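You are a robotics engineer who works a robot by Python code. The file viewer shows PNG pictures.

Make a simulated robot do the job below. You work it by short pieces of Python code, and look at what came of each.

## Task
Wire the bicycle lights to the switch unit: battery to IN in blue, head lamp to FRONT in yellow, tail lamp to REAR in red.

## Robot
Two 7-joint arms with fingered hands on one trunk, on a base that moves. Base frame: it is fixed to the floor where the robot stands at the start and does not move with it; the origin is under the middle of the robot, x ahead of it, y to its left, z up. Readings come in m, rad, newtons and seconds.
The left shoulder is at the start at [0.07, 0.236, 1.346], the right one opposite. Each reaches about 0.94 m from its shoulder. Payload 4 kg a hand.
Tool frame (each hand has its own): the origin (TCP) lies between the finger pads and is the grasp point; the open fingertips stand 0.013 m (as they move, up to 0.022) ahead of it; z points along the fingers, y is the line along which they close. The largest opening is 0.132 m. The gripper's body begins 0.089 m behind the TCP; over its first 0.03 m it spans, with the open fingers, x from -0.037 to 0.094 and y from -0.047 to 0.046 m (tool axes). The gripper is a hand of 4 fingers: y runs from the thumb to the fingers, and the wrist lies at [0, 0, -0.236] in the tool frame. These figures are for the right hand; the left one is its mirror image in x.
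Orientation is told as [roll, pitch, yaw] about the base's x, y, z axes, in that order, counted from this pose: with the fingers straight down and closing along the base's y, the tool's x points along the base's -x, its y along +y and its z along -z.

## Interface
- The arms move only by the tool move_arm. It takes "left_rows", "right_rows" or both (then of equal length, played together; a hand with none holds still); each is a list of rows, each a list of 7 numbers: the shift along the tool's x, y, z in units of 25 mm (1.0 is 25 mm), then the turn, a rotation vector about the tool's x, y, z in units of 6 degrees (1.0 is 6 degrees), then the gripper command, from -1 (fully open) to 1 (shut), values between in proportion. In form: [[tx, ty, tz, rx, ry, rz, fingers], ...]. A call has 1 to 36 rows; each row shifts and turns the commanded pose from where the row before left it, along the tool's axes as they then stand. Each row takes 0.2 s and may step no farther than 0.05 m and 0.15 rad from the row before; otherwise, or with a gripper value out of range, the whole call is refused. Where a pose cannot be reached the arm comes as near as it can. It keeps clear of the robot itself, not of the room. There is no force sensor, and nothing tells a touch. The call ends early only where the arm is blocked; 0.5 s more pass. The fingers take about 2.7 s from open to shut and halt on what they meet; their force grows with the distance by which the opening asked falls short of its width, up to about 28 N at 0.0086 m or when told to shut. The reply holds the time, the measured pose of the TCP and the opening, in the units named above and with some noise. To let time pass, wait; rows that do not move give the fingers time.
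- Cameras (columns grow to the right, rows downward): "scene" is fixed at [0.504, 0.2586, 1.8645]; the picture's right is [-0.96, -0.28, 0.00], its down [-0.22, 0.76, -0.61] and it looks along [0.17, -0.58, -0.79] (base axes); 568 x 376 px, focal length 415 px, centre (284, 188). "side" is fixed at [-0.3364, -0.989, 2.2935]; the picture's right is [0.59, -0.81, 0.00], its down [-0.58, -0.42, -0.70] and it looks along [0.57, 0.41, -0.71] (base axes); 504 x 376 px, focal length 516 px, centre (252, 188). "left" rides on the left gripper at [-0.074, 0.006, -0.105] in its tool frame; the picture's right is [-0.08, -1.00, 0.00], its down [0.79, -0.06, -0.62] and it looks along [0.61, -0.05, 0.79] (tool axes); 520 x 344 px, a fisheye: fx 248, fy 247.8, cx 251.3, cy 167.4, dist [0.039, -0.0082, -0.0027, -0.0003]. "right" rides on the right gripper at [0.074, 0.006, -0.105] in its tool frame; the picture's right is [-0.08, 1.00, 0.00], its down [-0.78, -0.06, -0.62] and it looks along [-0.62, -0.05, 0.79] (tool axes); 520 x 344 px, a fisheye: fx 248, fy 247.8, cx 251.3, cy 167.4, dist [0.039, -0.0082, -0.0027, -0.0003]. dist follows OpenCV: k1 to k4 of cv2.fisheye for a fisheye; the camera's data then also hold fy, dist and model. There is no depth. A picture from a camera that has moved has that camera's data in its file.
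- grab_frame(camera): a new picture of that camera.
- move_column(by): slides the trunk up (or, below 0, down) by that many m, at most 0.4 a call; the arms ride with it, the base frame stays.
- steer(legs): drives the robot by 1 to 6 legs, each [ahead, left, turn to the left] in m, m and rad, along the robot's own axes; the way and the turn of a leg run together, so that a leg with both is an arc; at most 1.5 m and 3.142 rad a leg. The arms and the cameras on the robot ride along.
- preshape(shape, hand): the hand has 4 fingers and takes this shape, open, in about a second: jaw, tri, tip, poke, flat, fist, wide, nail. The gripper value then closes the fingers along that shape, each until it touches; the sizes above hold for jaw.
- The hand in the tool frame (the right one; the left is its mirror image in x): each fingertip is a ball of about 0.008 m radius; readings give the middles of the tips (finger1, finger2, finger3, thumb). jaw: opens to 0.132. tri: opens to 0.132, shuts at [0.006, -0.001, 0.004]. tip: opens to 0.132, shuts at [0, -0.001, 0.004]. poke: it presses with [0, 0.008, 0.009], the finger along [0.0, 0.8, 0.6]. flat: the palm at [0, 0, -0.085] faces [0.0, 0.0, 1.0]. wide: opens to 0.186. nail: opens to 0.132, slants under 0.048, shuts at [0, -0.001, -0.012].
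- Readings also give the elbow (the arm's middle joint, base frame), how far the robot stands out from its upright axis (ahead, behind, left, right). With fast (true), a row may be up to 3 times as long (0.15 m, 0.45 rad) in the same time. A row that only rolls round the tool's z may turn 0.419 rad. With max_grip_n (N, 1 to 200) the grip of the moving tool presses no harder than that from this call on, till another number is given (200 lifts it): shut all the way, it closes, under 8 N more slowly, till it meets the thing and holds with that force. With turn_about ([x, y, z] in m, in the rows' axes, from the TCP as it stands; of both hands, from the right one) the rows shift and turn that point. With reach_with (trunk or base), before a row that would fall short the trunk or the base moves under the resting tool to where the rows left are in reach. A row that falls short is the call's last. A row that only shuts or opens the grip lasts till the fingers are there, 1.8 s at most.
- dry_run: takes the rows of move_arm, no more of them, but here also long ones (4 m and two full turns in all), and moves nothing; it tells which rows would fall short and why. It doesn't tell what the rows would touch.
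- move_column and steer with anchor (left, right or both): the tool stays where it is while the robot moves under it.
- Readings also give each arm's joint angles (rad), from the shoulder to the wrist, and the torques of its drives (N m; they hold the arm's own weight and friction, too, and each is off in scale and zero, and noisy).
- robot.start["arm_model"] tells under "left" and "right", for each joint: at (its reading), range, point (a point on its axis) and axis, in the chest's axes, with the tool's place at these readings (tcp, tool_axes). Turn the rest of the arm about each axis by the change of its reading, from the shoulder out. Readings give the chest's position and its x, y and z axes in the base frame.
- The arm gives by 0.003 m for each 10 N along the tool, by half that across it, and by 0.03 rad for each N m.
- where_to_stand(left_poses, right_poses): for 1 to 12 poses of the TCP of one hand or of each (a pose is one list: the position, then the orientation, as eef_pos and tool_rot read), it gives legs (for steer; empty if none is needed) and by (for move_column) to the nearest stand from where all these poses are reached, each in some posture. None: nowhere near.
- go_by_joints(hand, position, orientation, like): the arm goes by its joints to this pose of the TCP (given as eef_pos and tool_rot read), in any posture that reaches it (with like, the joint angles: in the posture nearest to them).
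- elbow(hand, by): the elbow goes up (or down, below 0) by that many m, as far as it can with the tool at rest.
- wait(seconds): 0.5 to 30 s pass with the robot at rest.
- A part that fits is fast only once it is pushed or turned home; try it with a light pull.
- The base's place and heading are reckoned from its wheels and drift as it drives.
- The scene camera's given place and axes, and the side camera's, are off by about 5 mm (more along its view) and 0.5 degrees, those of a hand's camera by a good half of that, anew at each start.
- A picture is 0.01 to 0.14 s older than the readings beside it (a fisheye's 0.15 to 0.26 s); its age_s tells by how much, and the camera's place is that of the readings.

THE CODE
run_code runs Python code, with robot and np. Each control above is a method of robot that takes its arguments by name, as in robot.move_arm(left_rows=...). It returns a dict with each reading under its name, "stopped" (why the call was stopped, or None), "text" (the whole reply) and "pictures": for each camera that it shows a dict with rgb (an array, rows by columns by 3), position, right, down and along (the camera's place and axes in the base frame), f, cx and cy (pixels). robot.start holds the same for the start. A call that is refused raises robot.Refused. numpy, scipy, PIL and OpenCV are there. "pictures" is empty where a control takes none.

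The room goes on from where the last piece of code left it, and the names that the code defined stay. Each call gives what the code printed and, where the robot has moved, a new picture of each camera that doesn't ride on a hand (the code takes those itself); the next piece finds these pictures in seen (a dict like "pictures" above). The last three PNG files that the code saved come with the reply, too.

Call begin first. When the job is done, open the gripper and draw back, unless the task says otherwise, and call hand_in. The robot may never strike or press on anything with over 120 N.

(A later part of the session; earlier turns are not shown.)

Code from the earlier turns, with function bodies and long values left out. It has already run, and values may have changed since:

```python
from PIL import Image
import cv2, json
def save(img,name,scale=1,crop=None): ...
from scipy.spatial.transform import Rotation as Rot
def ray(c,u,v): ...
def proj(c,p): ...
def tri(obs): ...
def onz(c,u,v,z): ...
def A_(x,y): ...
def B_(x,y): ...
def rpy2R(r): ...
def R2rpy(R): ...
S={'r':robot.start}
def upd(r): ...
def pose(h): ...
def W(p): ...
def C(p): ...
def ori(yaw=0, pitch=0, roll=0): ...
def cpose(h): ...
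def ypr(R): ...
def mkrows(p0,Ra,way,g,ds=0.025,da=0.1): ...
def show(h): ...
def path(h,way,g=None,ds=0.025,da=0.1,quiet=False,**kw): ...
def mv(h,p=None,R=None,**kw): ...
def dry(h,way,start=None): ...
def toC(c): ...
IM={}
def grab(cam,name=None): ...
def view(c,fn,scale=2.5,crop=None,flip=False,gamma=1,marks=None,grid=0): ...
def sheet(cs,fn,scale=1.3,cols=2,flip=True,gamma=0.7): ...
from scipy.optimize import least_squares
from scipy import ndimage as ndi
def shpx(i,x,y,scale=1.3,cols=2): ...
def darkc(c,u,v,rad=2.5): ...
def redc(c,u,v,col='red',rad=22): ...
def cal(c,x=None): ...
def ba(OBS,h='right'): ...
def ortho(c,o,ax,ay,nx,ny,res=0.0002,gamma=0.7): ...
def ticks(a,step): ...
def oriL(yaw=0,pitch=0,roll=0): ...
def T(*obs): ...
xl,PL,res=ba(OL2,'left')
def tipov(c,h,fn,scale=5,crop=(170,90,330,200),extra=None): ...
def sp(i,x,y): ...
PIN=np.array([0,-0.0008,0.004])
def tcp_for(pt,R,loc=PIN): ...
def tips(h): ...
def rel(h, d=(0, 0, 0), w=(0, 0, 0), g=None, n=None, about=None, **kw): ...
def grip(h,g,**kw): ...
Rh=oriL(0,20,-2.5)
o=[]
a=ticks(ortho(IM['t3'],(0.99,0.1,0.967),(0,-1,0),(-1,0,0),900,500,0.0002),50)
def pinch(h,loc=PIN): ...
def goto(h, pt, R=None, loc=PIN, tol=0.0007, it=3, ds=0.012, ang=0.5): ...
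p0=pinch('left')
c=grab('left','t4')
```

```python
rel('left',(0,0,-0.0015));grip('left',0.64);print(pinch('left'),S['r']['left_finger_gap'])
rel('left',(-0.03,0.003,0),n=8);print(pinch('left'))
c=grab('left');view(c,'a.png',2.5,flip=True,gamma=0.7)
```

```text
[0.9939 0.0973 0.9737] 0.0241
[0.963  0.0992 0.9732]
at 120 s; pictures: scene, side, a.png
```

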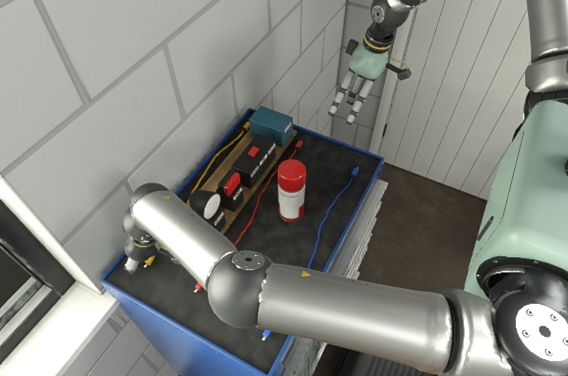

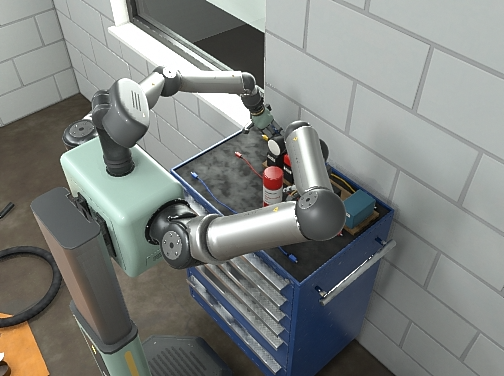

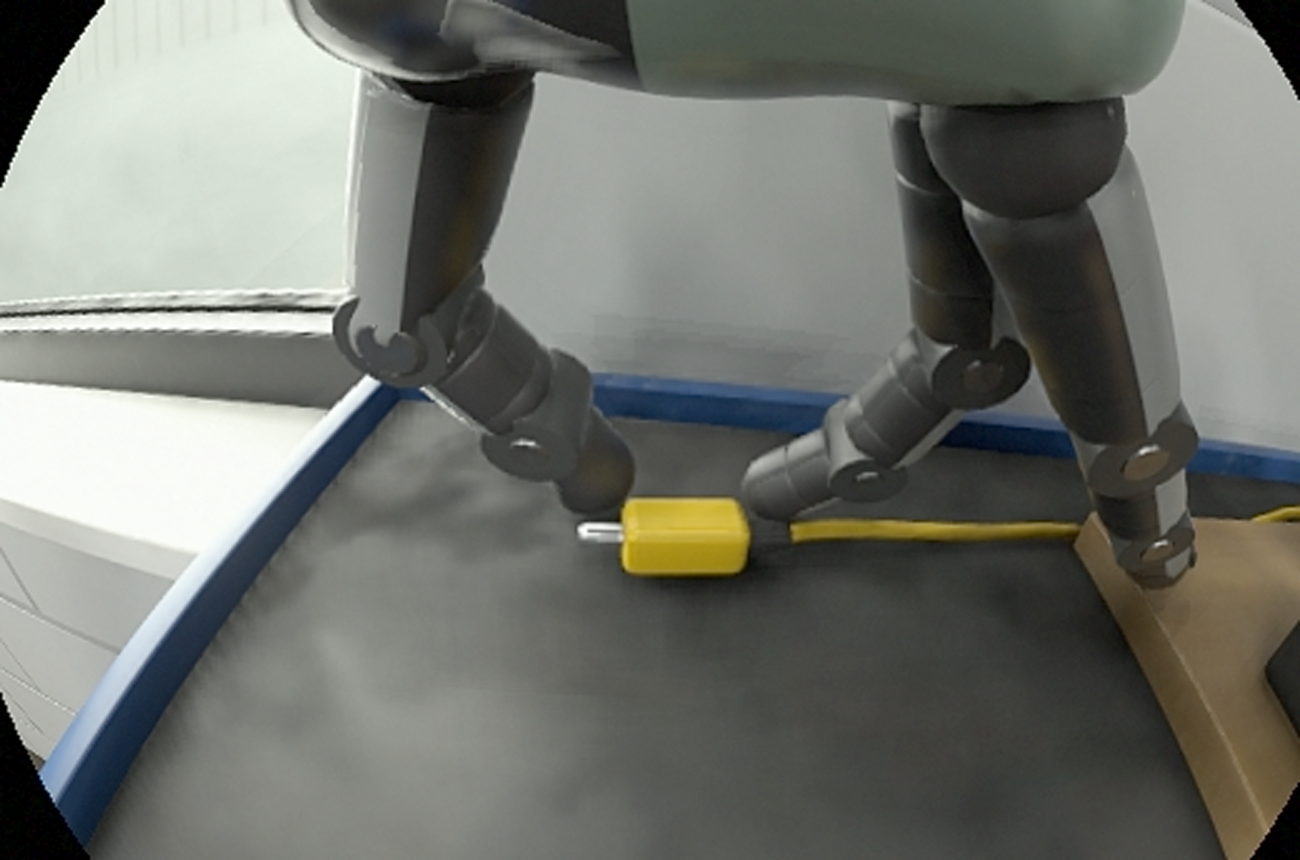

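```python
rel('left',(-0.05,0.002,0),n=12);print(pinch('left'))
c=grab('left');view(c,'a.png',2.5,flip=True,gamma=0.7)
rel('left',(0.004,0,0));rel('left',(0,0.01,0.05))
c=grab('left','t5');view(c,'b.png',2.5,flip=True,gamma=0.7)
```

```text
[0.9122 0.102  0.9727]
at 124 s; pictures: scene, side, a.png, b.png
```

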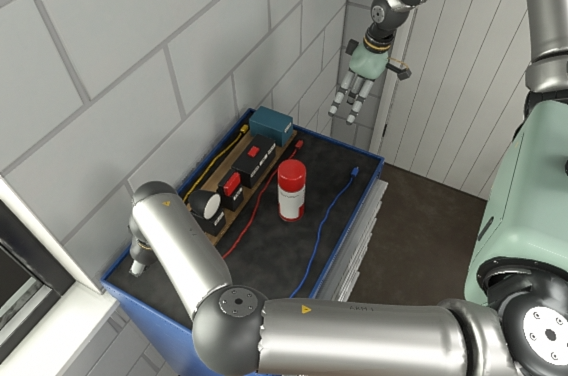

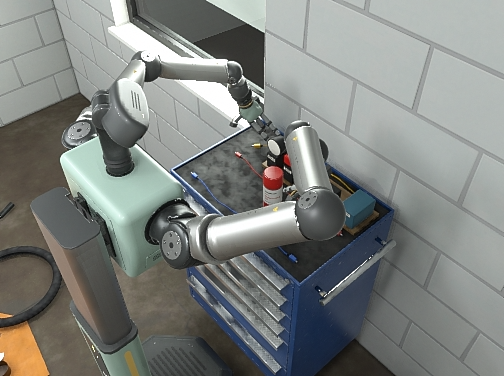

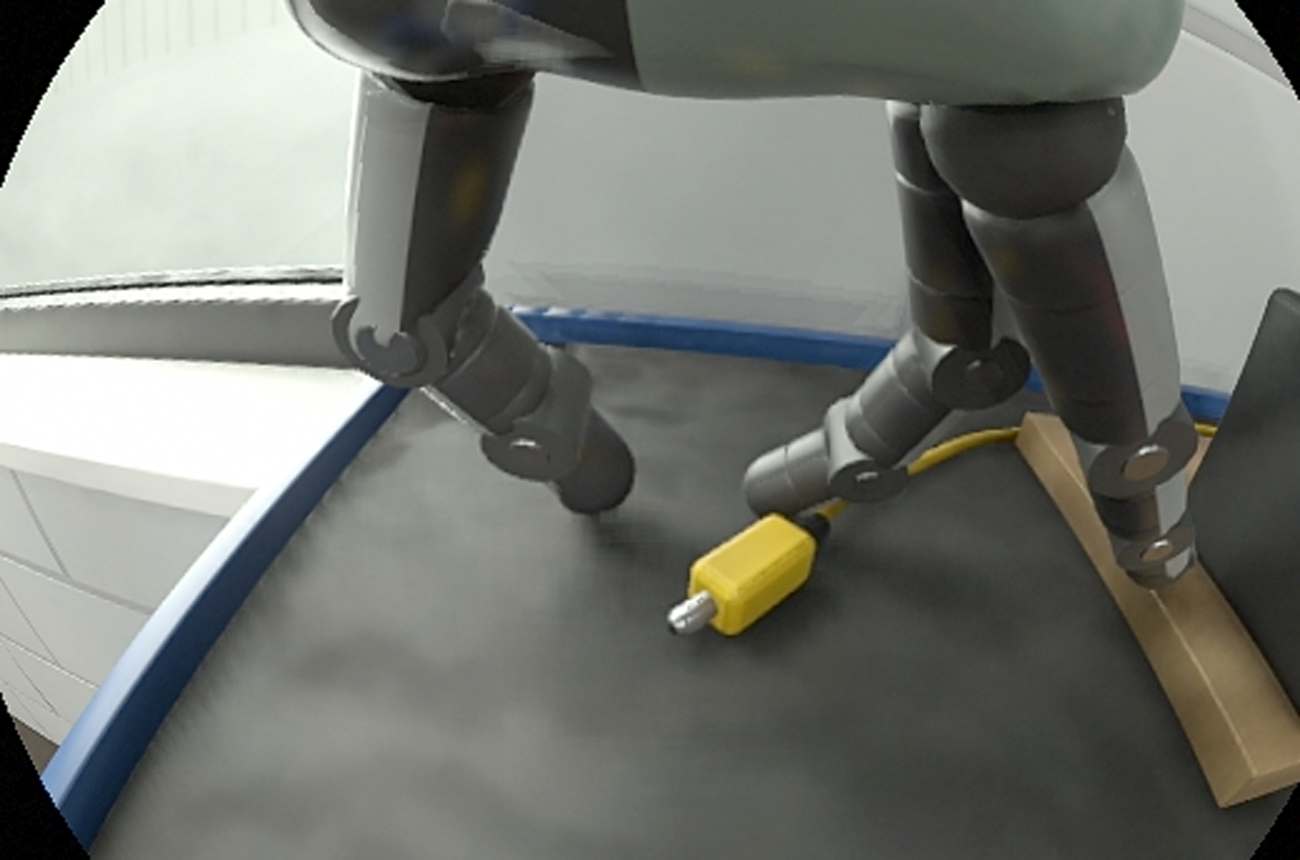

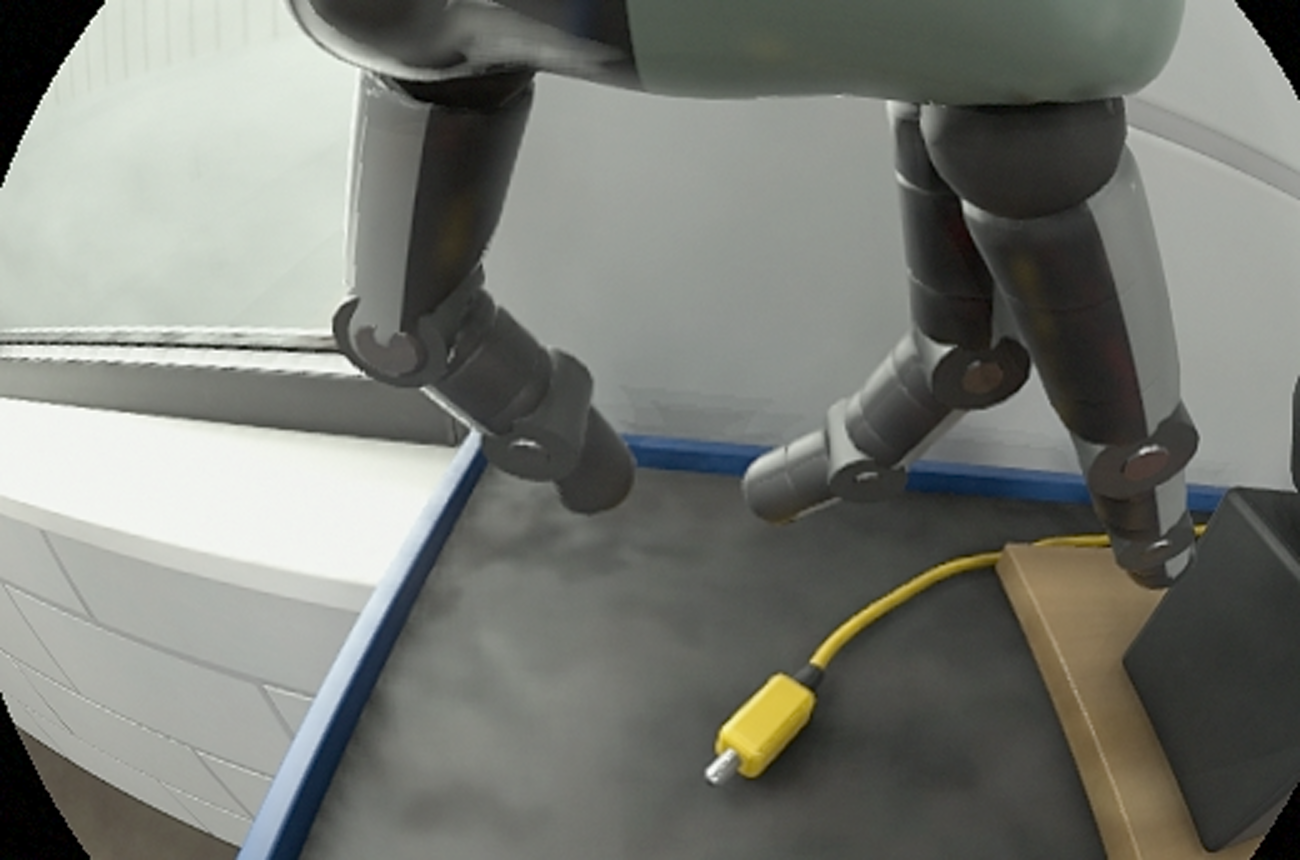

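```python
from scipy.spatial import ConvexHull
DIM=np.array([0.0265,0.0135,0.0105]);PINL=0.0095;RAD=0.0018
_d=np.array([[x,y,z] for x in(-1,-.4,0,.4,1) for y in(-1,-.4,0,.4,1) for z in(-1,-.4,0,.4,1) if max(abs(x),abs(y),abs(z))==1]);_d=_d/np.linalg.norm(_d,axis=1)[:,None]
def boxpts(dim=None,rad=None):
    dim=DIM if dim is None else dim;rad=RAD if rad is None else rad
    out=[]
    for s in[(a,b,c) for a in(-1,1) for b in(-1,1) for c in(-1,1)]:
        s=np.array(s);dd=_d[(_d*s>=-1e-9).all(1)];out.append(s*(dim/2-rad)+dd*rad)
    return np.vstack(out)
def colscore(c,col):
    a=c['rgb'].astype(float);r,g,b=a[...,0],a[...,1],a[...,2]
    return {'red':r-np.maximum(g,b),'blue':b-r,'yellow':np.minimum(r,g)-b}[col]
def contour(c,col,uv,rad=45,lev=0.5):
    s=colscore(c,col);k=4
    x0=int(max(0,uv[0]-rad));y0=int(max(0,uv[1]-rad));w=s[y0:int(uv[1]+rad),x0:int(uv[0]+rad)]
    w=cv2.resize(w,None,fx=k,fy=k,interpolation=cv2.INTER_CUBIC)
    cx=int((uv[0]-x0)*k);cy=int((uv[1]-y0)*k)
    loc=w[max(0,cy-40):cy+40,max(0,cx-40):cx+40];hi=np.percentile(loc[loc>0.45*loc.max()],40);lo=np.median(w[w<0.3*hi])
    m=w>lo+lev*(hi-lo);m=ndi.binary_fill_holes(m);l,n=ndi.label(m)
    sz=ndi.sum(np.ones_like(loc),l[max(0,cy-40):cy+40,max(0,cx-40):cx+40],range(1,n+1));m=l==(1+int(np.argmax(sz)))
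    cs,_=cv2.findContours(m.astype(np.uint8),cv2.RETR_EXTERNAL,cv2.CHAIN_APPROX_NONE)
    q=max(cs,key=len)[::3,0,:].astype(float)
    return (q+.5)/k-.5+(x0,y0)
def sd(c,p,R,q,pts):
    uv=proj(c,p+pts@R.T);eq=ConvexHull(uv).equations
    return (q@eq[:,:2].T+eq[:,2]).max(1)
def Rz(a): return Rot.from_euler('z',a,degrees=True).as_matrix()
def fit_flat(cs,col,p0,yaw0,z=None,fitdim=False):
    cs=[cal(c) for c in cs];qs=[contour(c,col,proj(c,p0)) for c in cs]
    def un(x):
        return np.array([x[0],x[1],x[2] if z is None else z]),Rz(x[3]*1000),(boxpts(DIM+x[4:7]) if fitdim else BP)
    def f(x):
        p,R,pts=un(x);return np.concatenate([sd(c,p,R,q,pts) for c,q in zip(cs,qs)]+[x[4:7]*100,[(x[2]-p0[2])*100]])
    best=None
    for dy in(0,-25,25):
        x0=np.r_[p0,(yaw0+dy)/1000,0,0,0]
        s=least_squares(f,x0,x_scale=0.001,loss='soft_l1',f_scale=1,diff_step=None)
        s=least_squares(f,s.x,x_scale=0.001,loss='cauchy',f_scale=0.5)
        if best is None or s.cost<best.cost:best=s
    s=best;p,R,pts=un(s.x)
    if fitdim:print('dim',DIM+s.x[4:7])
    return p,s.x[3]*1000,np.median(np.abs(s.fun))
BP=boxpts()
def plugov(c,p,R,scale=8,rad=40,gamma=0.7,extra=None,flip=True,center=None):
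    c=cal(c);uv=proj(c,p if center is None else center);x0=int(uv[0]-rad);y0=int(uv[1]-rad*0.75)
    a=np.pad(c['rgb'],((200,200),(200,200),(0,0)))[y0+200:y0+200+int(1.5*rad),x0+200:x0+200+2*rad]
    a=cv2.resize((255*(a/255.)**gamma).astype(np.uint8),None,fx=scale,fy=scale,interpolation=cv2.INTER_CUBIC)
    def poly(P,colr,hull=True):
        q=proj(c,P)
        if hull:q=q[ConvexHull(q).vertices]
        q=((q-(x0,y0)+.5)*scale-.5)*16;cv2.polylines(a,[q.round().astype(np.int32)],True,colr,1,cv2.LINE_AA,4)
    if R is not None:
        poly(p+BP@R.T,(0,255,0))
        t=np.linspace(0,2*np.pi,20);ring=np.c_[0*t,np.cos(t),np.sin(t)]*0.00275
        poly(p+np.vstack([ring+(DIM[0]/2,0,0),ring+(DIM[0]/2+PINL,0,0)])@R.T,(0,255,255))
        poly(p+(ring+(DIM[0]/2+PINL,0,0))@R.T,(0,255,255))
    for P in extra or []: poly(P,(255,0,255),False)
    return np.ascontiguousarray(a[::-1,::-1]) if flip else a
def tile(ims,fn,cols=2):
    ims=list(ims)
    while len(ims)%cols:ims.append(ims[0]*0)
    Image.fromarray(np.vstack([np.hstack(ims[i:i+cols]) for i in range(0,len(ims),cols)])).save(fn)
p,y,e=fit_flat([IM[n] for n in('t0','t2','t3')],'yellow',np.array([0.982,0.098,0.967]),90,fitdim=True);print(p,y,e)
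ims=[plugov(IM[n],p,Rz(y)) for n in('t0','t3')]
mv('left',tcp_for((0.90,0.105,1.01),oriL(-50,5)),oriL(-50,5));upd(robot.wait(seconds=0.5));grab('left','t6')
p0=onz(cal(IM['t5']),*view(IM['t5'],'b.png',2.5,flip=True)(765,722)[1:],0.967);print(p0)
for l in(['t5'],['t6'],):
    p,y,e=fit_flat([IM[n] for n in l],'yellow',p0,145,z=0.967);print(p,y,e)
    ims+=[plugov(IM[n],p,Rz(y)) for n in l]
print(fit_flat([IM['t5'],IM['t6']],'yellow',p0,145,fitdim=True))
tile(ims,'a.png');view(IM['t6'],'b.png',2.5,flip=True)
```

```text
dim [0.0249 0.0117 0.0118]
[0.9797 0.0982 0.9692] 89.5994651583905 0.23911597381187732
left p [0.9007 0.1058 1.0151] ypr [130.3  -5.3   0. ] gap 0.0237 q [1.74, 0.286, -2.22, 0.791, -1.133, 0.557, -0.274] elb [0.59  0.165 1.384]
   err mm [1.5 1.  1.1] deg 0.4
[0.8922 0.0855 0.967 ]
[0.8925 0.0853 0.967 ] 146.68338948142153 1.141551506879999
[0.8902 0.0867 0.967 ] 136.90349622251668 0.6466455859660698
dim [0.0253 0.0121 0.0096]
(array([0.8917, 0.0857, 0.9677]), np.float64(141.42010720953758), np.float64(0.3649699434463116))
at 128 s; pictures: scene, side, a.png, b.png
```

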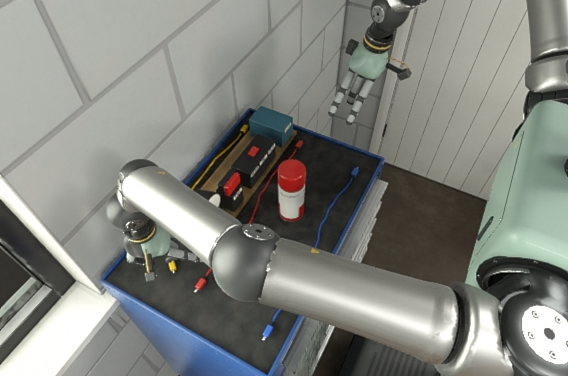

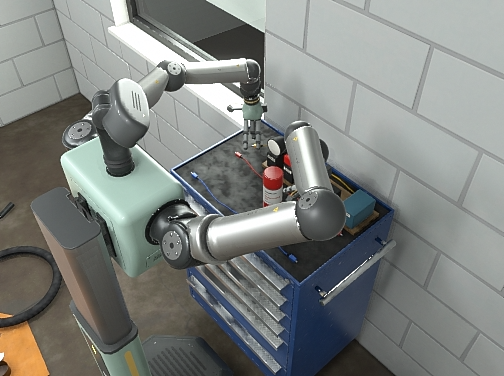

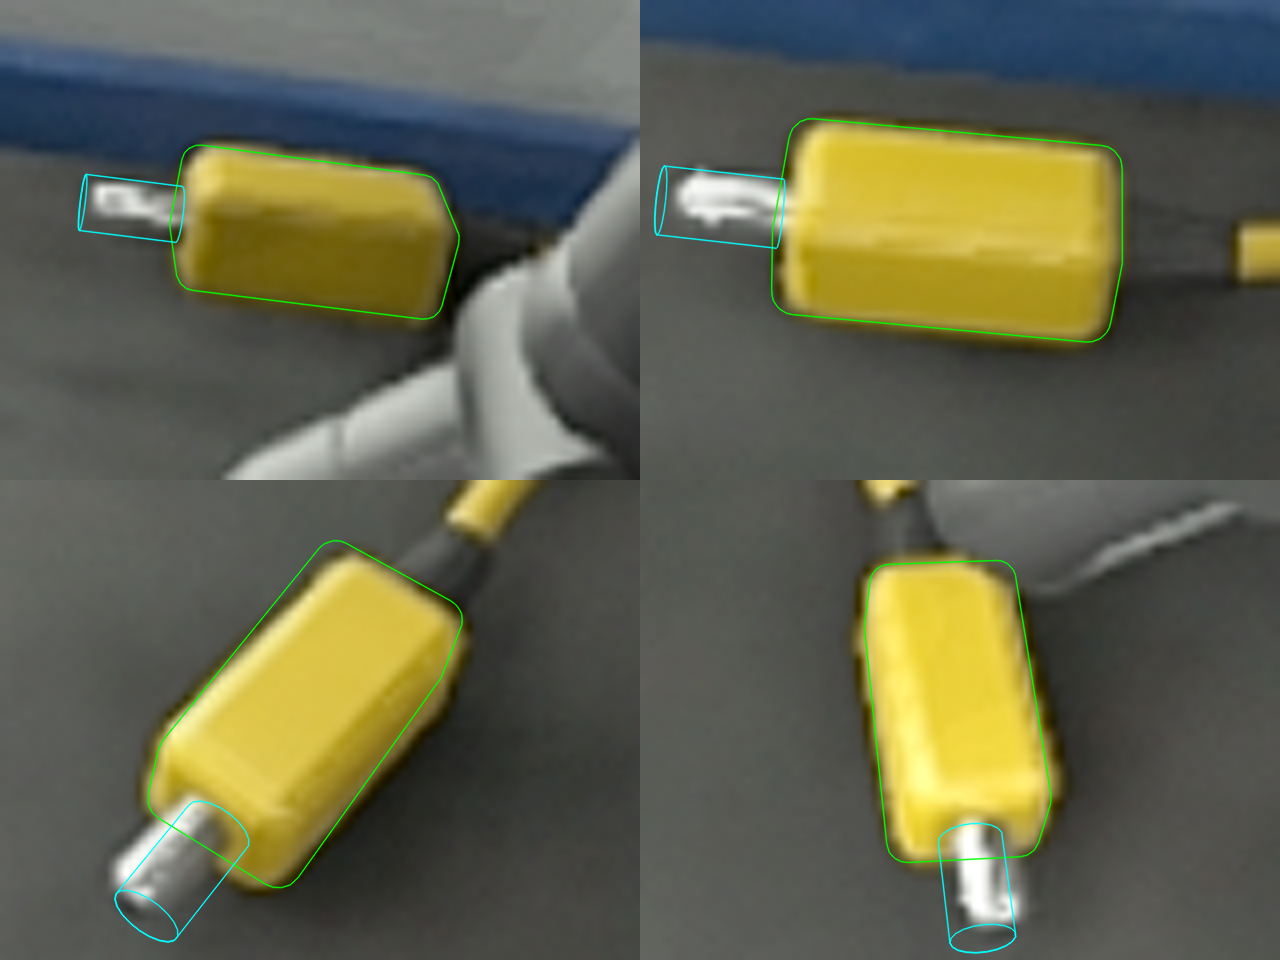

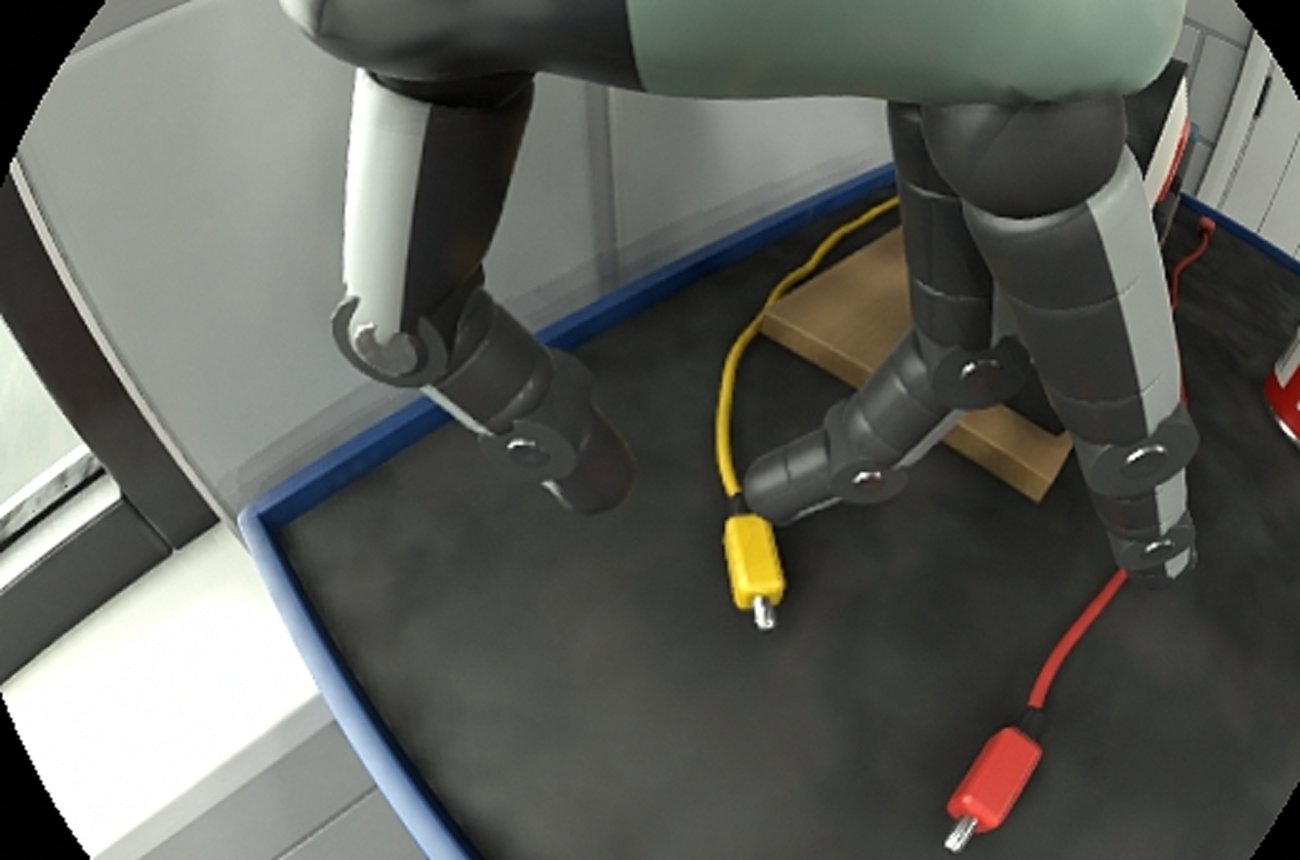

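```python
DIM=np.array([0.025,0.0118,0.0115]);RAD=0.002;PINL=0.009;BP=boxpts()
Rg=oriL(-46,5,-2)
print(goto('left',(0.891,0.0865,0.988),Rg))
upd(robot.wait(seconds=0.5));c=grab('left','t7')
p,y,e=fit_flat([c],'yellow',np.array([0.891,0.086,0.968]),141,z=0.968);print(p,y,e)
tipov(c,'left','a.png',2.5,None)
def descend(h,zmin,step=0.0015,lag=0.0013,nmax=25,verbose=True):
    z0=pinch(h)[2];tq0=np.array(S['r'][h+'_joint torques'])
    for i in range(nmax):
        rel(h,(0,0,-step));z=pinch(h)[2];l=z-z0+step*(i+1)
        if verbose:print(i,pinch(h),'lag %.1f'%(l*1000),(np.array(S['r'][h+'_joint torques'])-tq0)[:4].round(1))
        if l>lag or z<zmin:break
    return l
```

```text
left p [0.8893 0.0847 0.9946] ypr [134.1  -5.3   2.3] gap 0.0237 q [1.696, 0.286, -2.168, 0.808, -1.133, 0.525, -0.19] elb [0.591 0.164 1.372]
   err mm [-1.  -1.6  2.6] deg 0.45
[ 0.0014  0.0007 -0.0006]
[0.889  0.0869 0.968 ] 140.77784550261674 0.3539882297943677
at 130 s; pictures: scene, side, a.png
```

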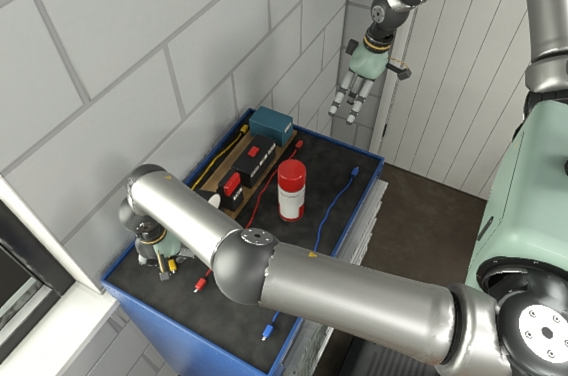

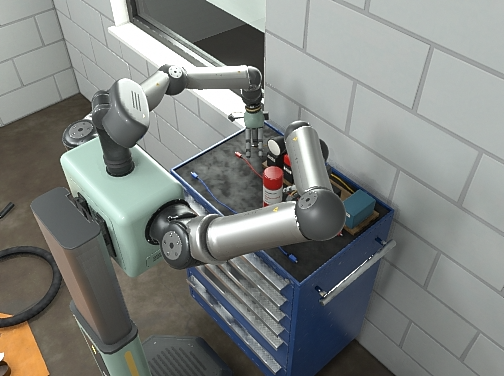

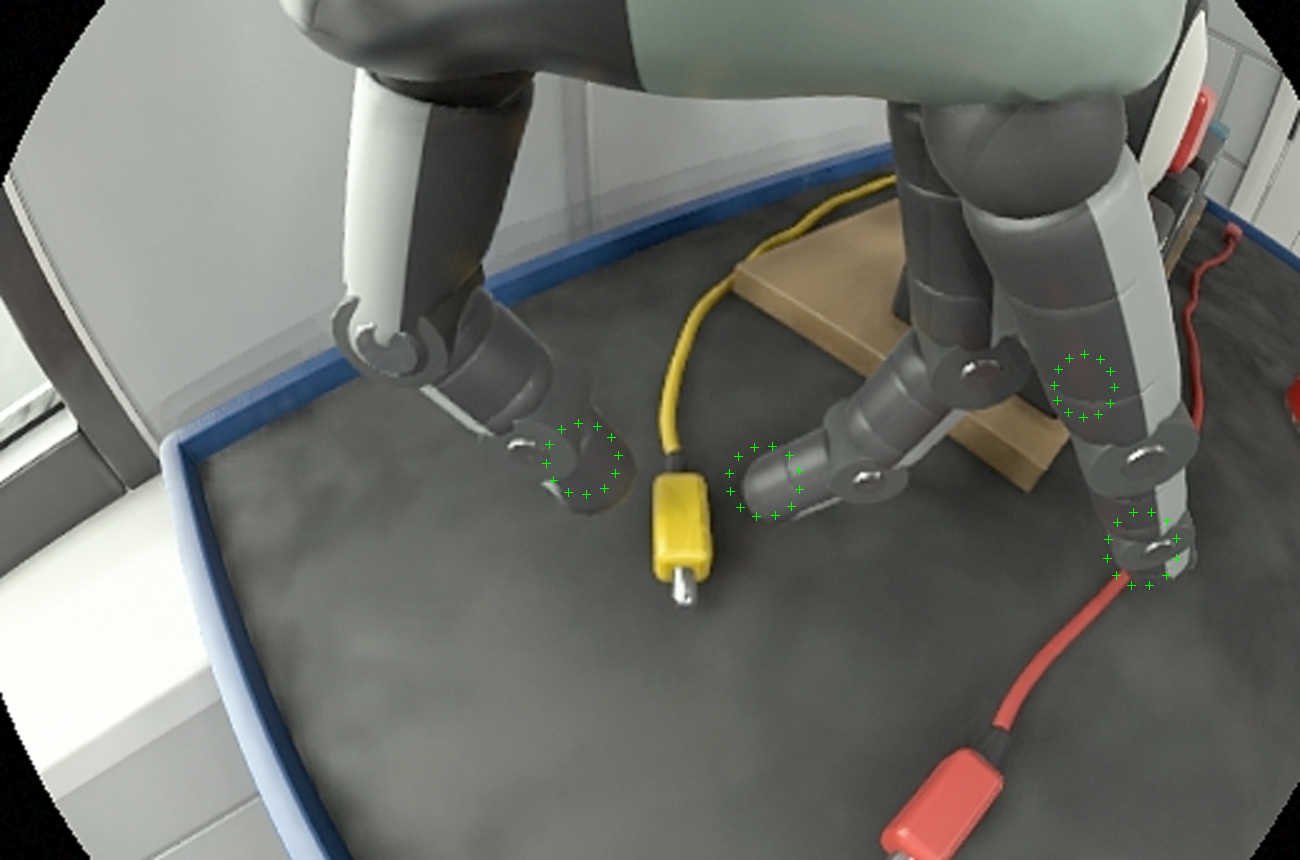

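```python
rel('left',(-0.001,0,-0.009),n=3)
descend('left',0.970,lag=0.0016)
grip('left',1,max_grip_n=12);upd(robot.wait(seconds=1));print(S['r']['left_finger_gap'],S['r']['left_fingertips'],pinch('left'))
c=grab('left');view(c,'a.png',6,(160,90,340,200),flip=True,gamma=0.7)
rel('left',(0,0,0.03),n=6);print(S['r']['left_finger_gap'],S['r']['left_fingertips'],pinch('left'))
c=grab('left');view(c,'b.png',6,(160,90,340,200),flip=True,gamma=0.7)
```

```text
0 [0.8898 0.0886 0.9766] lag 1.3 [-0.3  0.4  0.1 -0.1]
1 [0.8905 0.0873 0.9749] lag 1.1 [-0.8  0.1 -0.3 -0.6]
2 [0.8914 0.0881 0.9725] lag 0.2 [-0.6  0.9 -0.3 -0.3]
3 [0.8897 0.0884 0.9715] lag 0.7 [-0.5  0.5 -0.5  0.3]
4 [0.8901 0.0885 0.9711] lag 1.8 [-2.2 -0.5 -0.6  1.1]
0.0099 [[-0.0225, 0.0828, 0.0021], [0.0004, 0.0104, 0.0044], [0.023, 0.0775, 0.0029], [0.0, -0.0151, 0.003]] [0.891  0.088  0.9708]
0.0099 [[-0.0228, 0.0786, 0.0027], [0.0004, 0.0104, 0.0044], [0.023, 0.0775, 0.0029], [0.0, -0.0151, 0.003]] [0.8887 0.0898 1.0012]
at 138 s; pictures: scene, side, a.png, b.png
```

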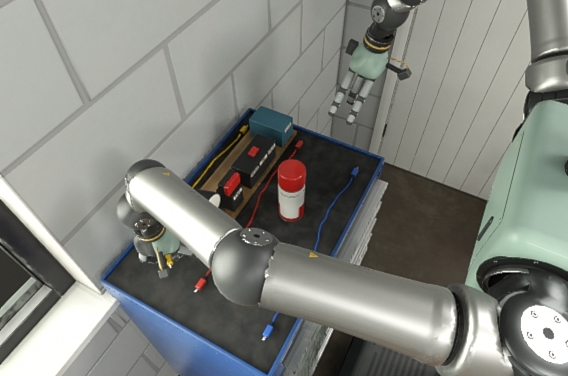

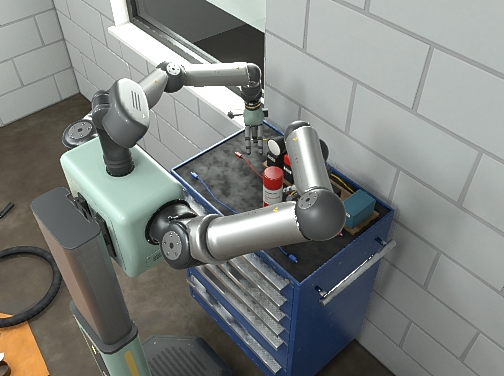

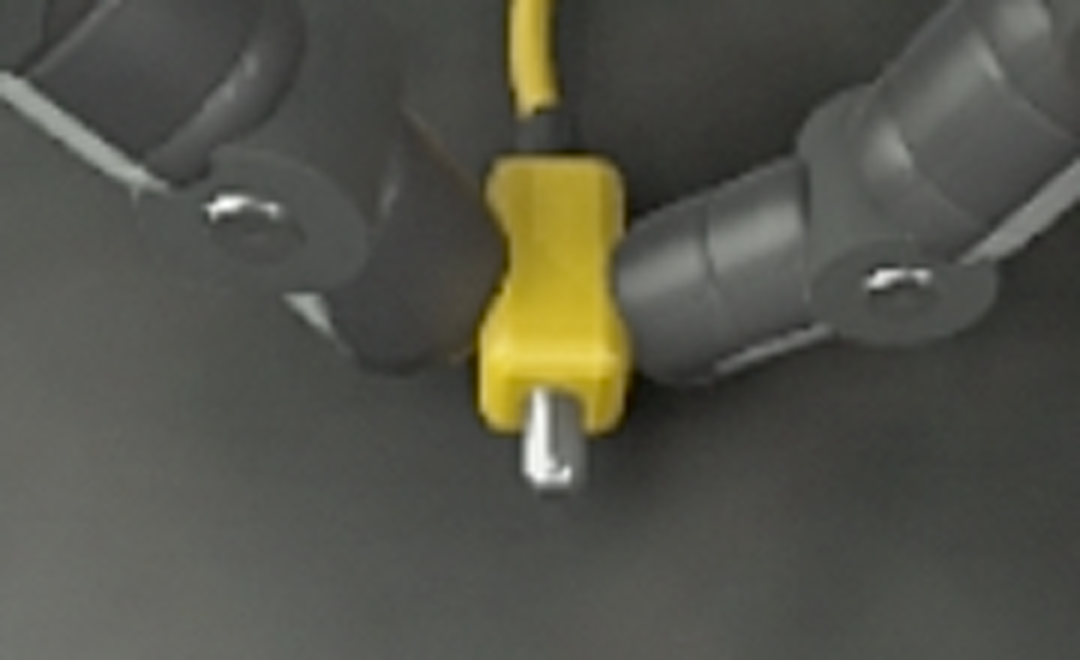

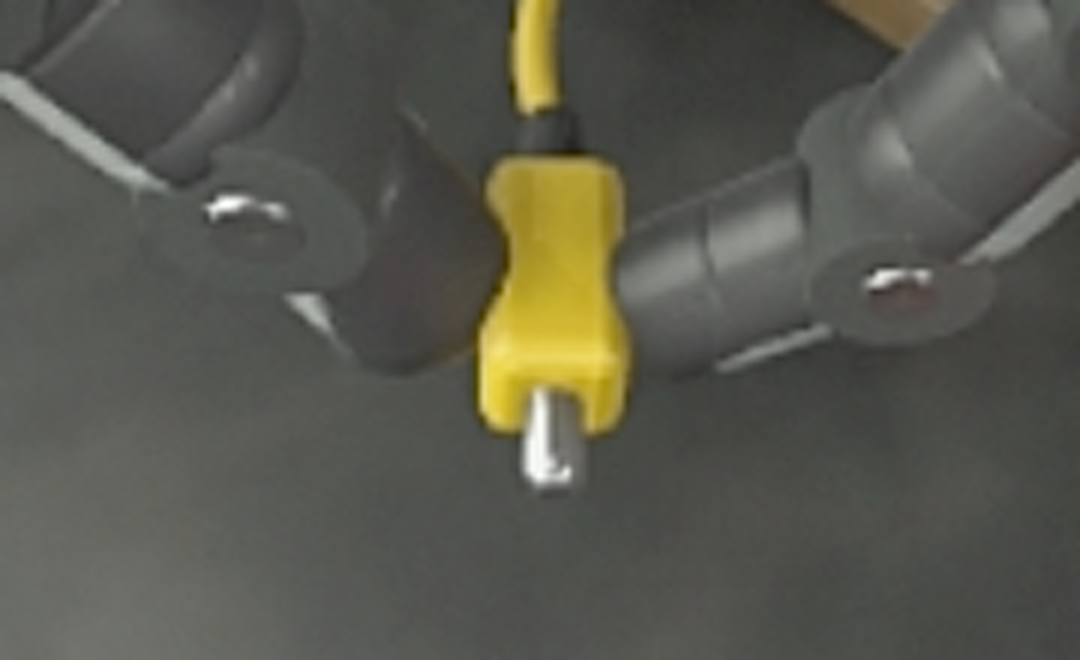

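```python
grip('left',1,max_grip_n=200);upd(robot.wait(seconds=1.5));print(S['r']['left_finger_gap'],S['r']['left_fingertips'],pinch('left'))
c=grab('left');view(c,'a.png',2.5,flip=True,gamma=0.7)
grip('left',0.92);upd(robot.wait(seconds=1.5));print(S['r']['left_finger_gap'],S['r']['left_fingertips'],pinch('left'))
c=grab('left');view(c,'b.png',6,(160,90,340,200),flip=True,gamma=0.7)
```

```text
0.0099 [[-0.0235, 0.0786, 0.0029], [0.0004, 0.0104, 0.0044], [0.0226, 0.0783, 0.0027], [0.0007, -0.0145, 0.0018]] [0.8889 0.0897 1.0008]
0.0087 [[-0.0229, 0.0774, 0.0038], [0.0006, 0.0106, 0.0047], [0.0226, 0.0783, 0.0027], [-0.0004, -0.0151, 0.0024]] [0.8889 0.0897 1.0008]
at 143 s; pictures: scene, side, a.png, b.png
```

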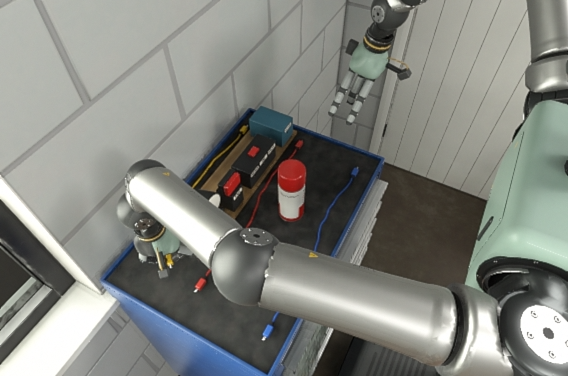

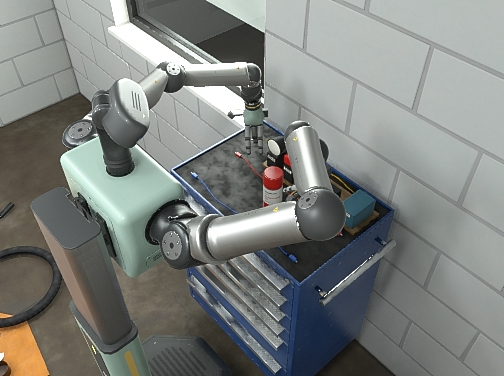

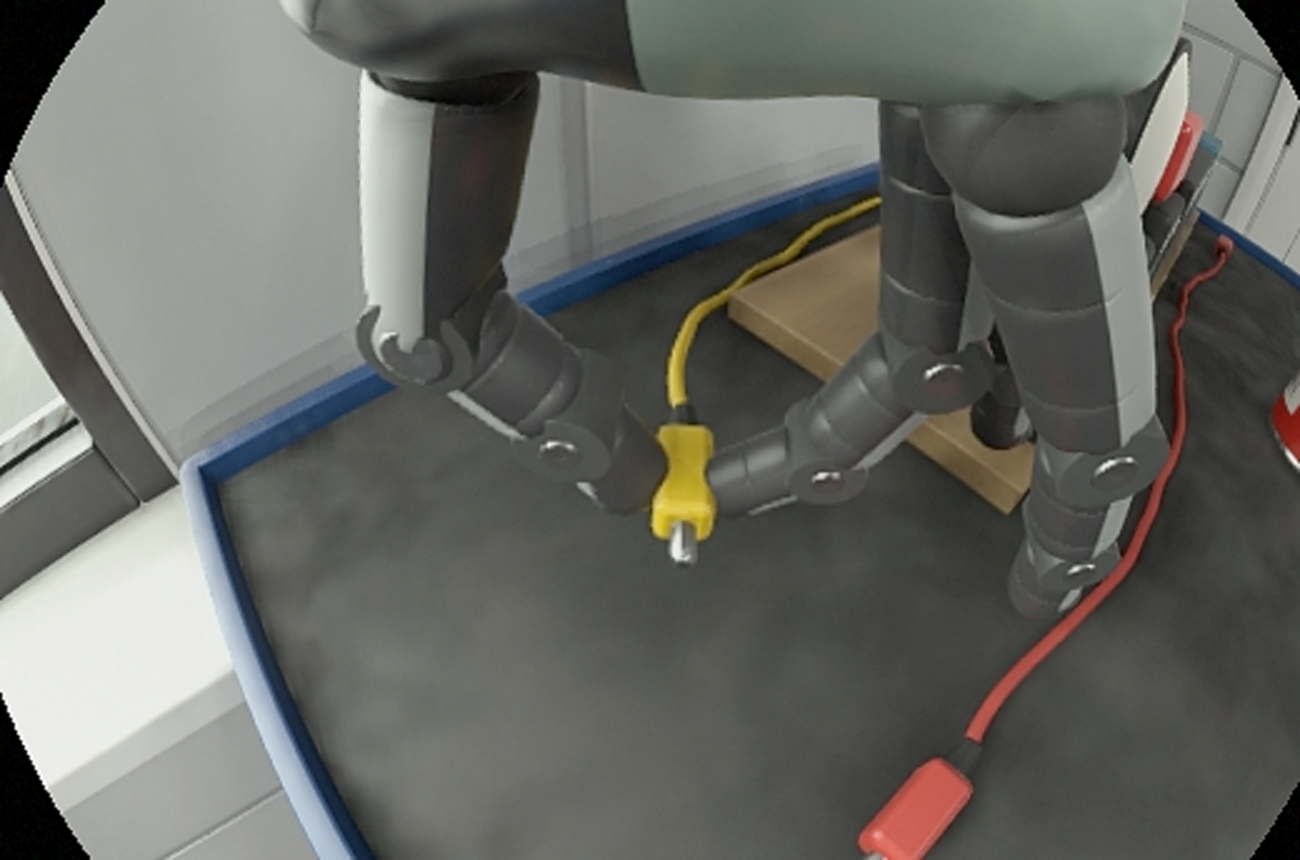

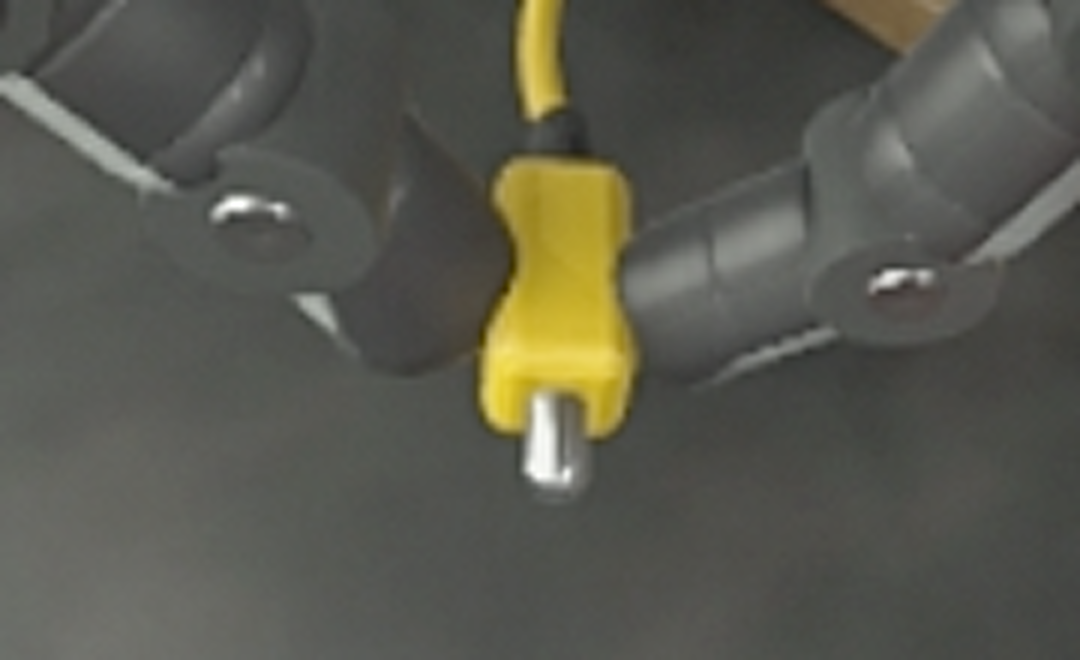

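```python
def Ry(a): return Rot.from_euler('y',-a,degrees=True).as_matrix()   # + : fingers lean ahead (+u)
way=[((0.90,0.16,1.06),oriL(-70,0)),((0.89,0.26,1.15),Ry(20)@oriL(-90)),((0.87,0.33,1.26),Ry(40)@oriL(-90)),((0.84,0.26,1.42),Ry(55)@oriL(-90)),((0.80,0.18,1.50),Ry(60)@oriL(-90))]
dry('left',way)
```

```text
every row is in reach
left fingertips at the last pose, as now bent (base frame): [[0.791, 0.035, 1.43], [0.819, 0.006, 1.487], [0.78, -0.009, 1.43], [0.83, 0.003, 1.511]]
at 143 s; pictures: scene, side
```

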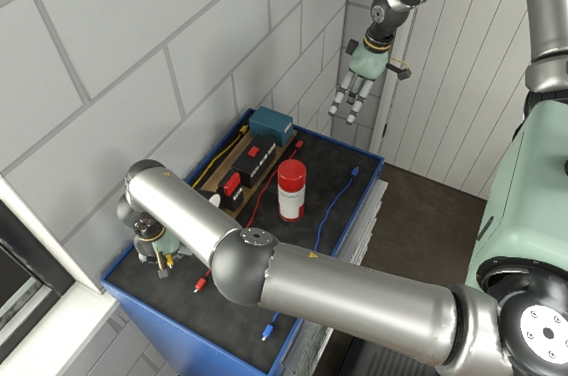

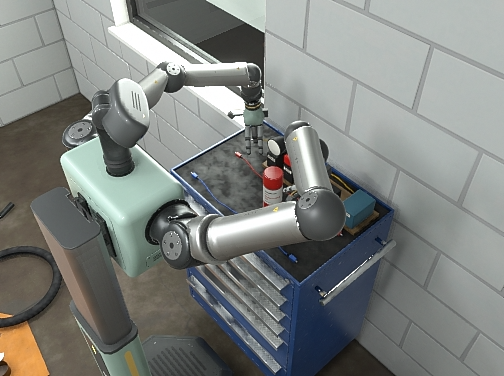

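```python
path('left',way[:2],ds=0.012,g=1)
print(S['r']['left_fingertips'])
c=grab('left');view(c,'a.png',2.5,flip=True,gamma=0.8)
```

```text
left p [0.8922 0.2577 1.1503] ypr [ 90.2   0.1 -20. ] gap 0.0086 q [2.065, 0.75, -2.173, 1.236, -1.121, 0.257, -1.056] elb [0.496 0.311 1.456]
   err mm [ 2.2 -2.3  0.3] deg 0.27
[[-0.0226, 0.0784, 0.0041], [-0.0001, 0.01, 0.0044], [0.0224, 0.0779, 0.0042], [-0.0001, -0.0141, 0.0013]]
at 147 s; pictures: scene, side, a.png
```

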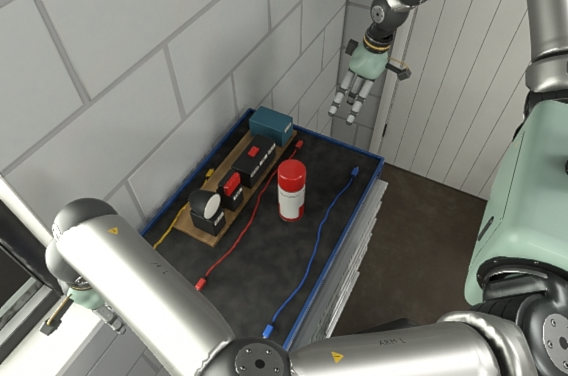

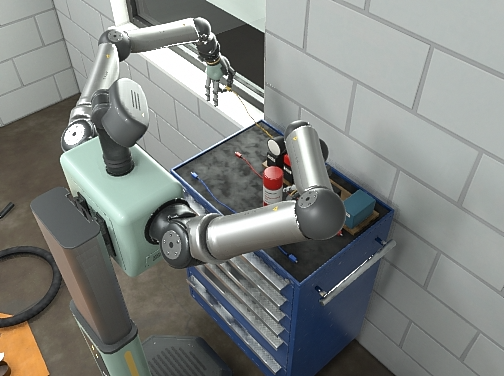

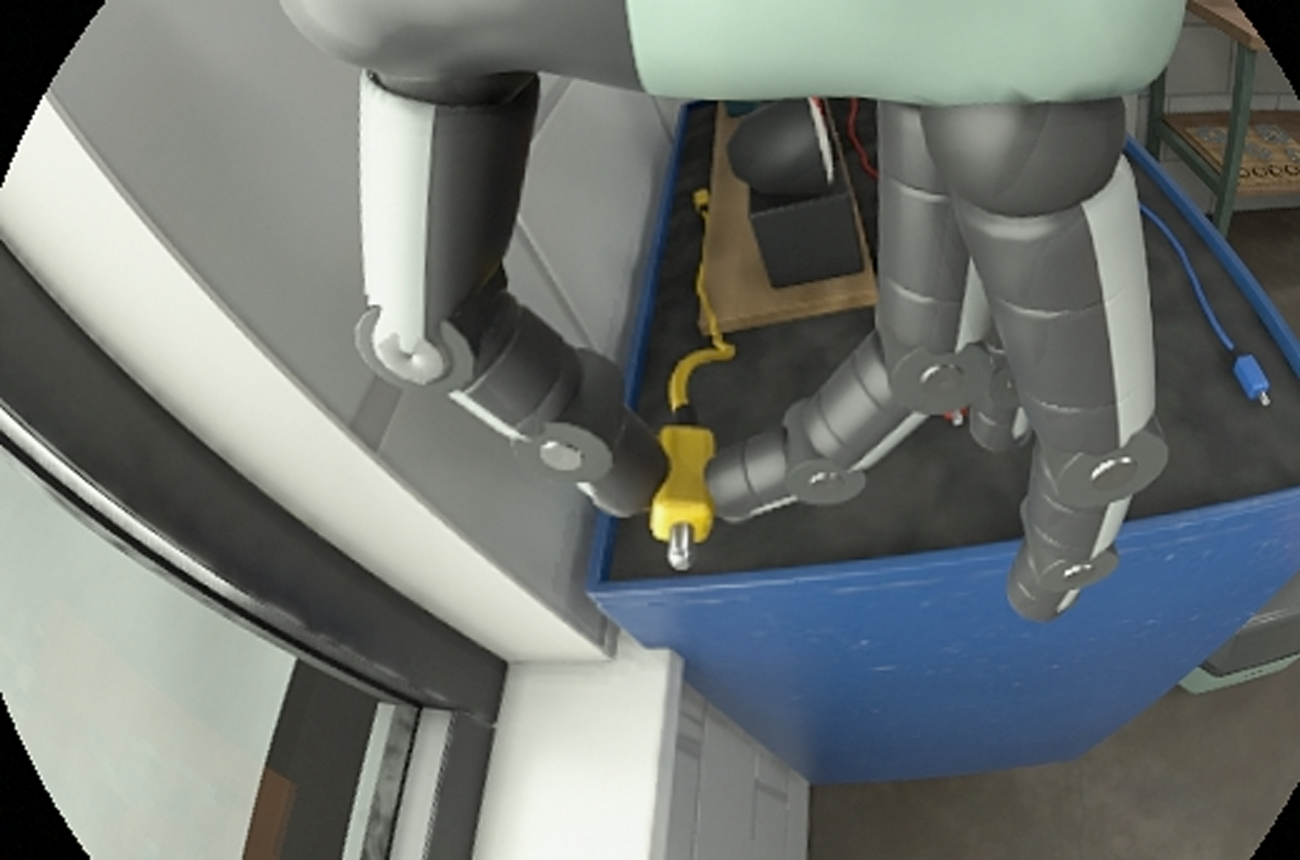

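```python
path('left',[((0.90,0.33,1.26),Ry(40)@oriL(-90)),((0.88,0.28,1.36),Ry(50)@oriL(-90))],ds=0.01)
c=grab('side');view(c,'a.png',4,(130,0,370,230))
path('left',[((0.85,0.21,1.47),Ry(58)@oriL(-90))],ds=0.01)
upd(robot.wait(seconds=2))
c=grab('side');view(c,'b.png',4,(130,0,370,230))
```

```text
left p [0.8792 0.2819 1.3612] ypr [ 90.   -0.3 -50. ] gap 0.0086 q [2.403, 1.082, -2.021, 1.616, -1.082, -0.037, -1.042] elb [0.388 0.386 1.477]
   err mm [-0.8  1.9  1.2] deg 0.35
left p [0.8489 0.2088 1.4679] ypr [ 90.    0.2 -57.9] gap 0.0086 q [2.546, 0.995, -1.925, 1.728, -1.192, -0.079, -0.853] elb [0.38  0.367 1.516]
   err mm [-1.1 -1.2 -2.1] deg 0.26
at 161 s; pictures: scene, side, a.png, b.png
```

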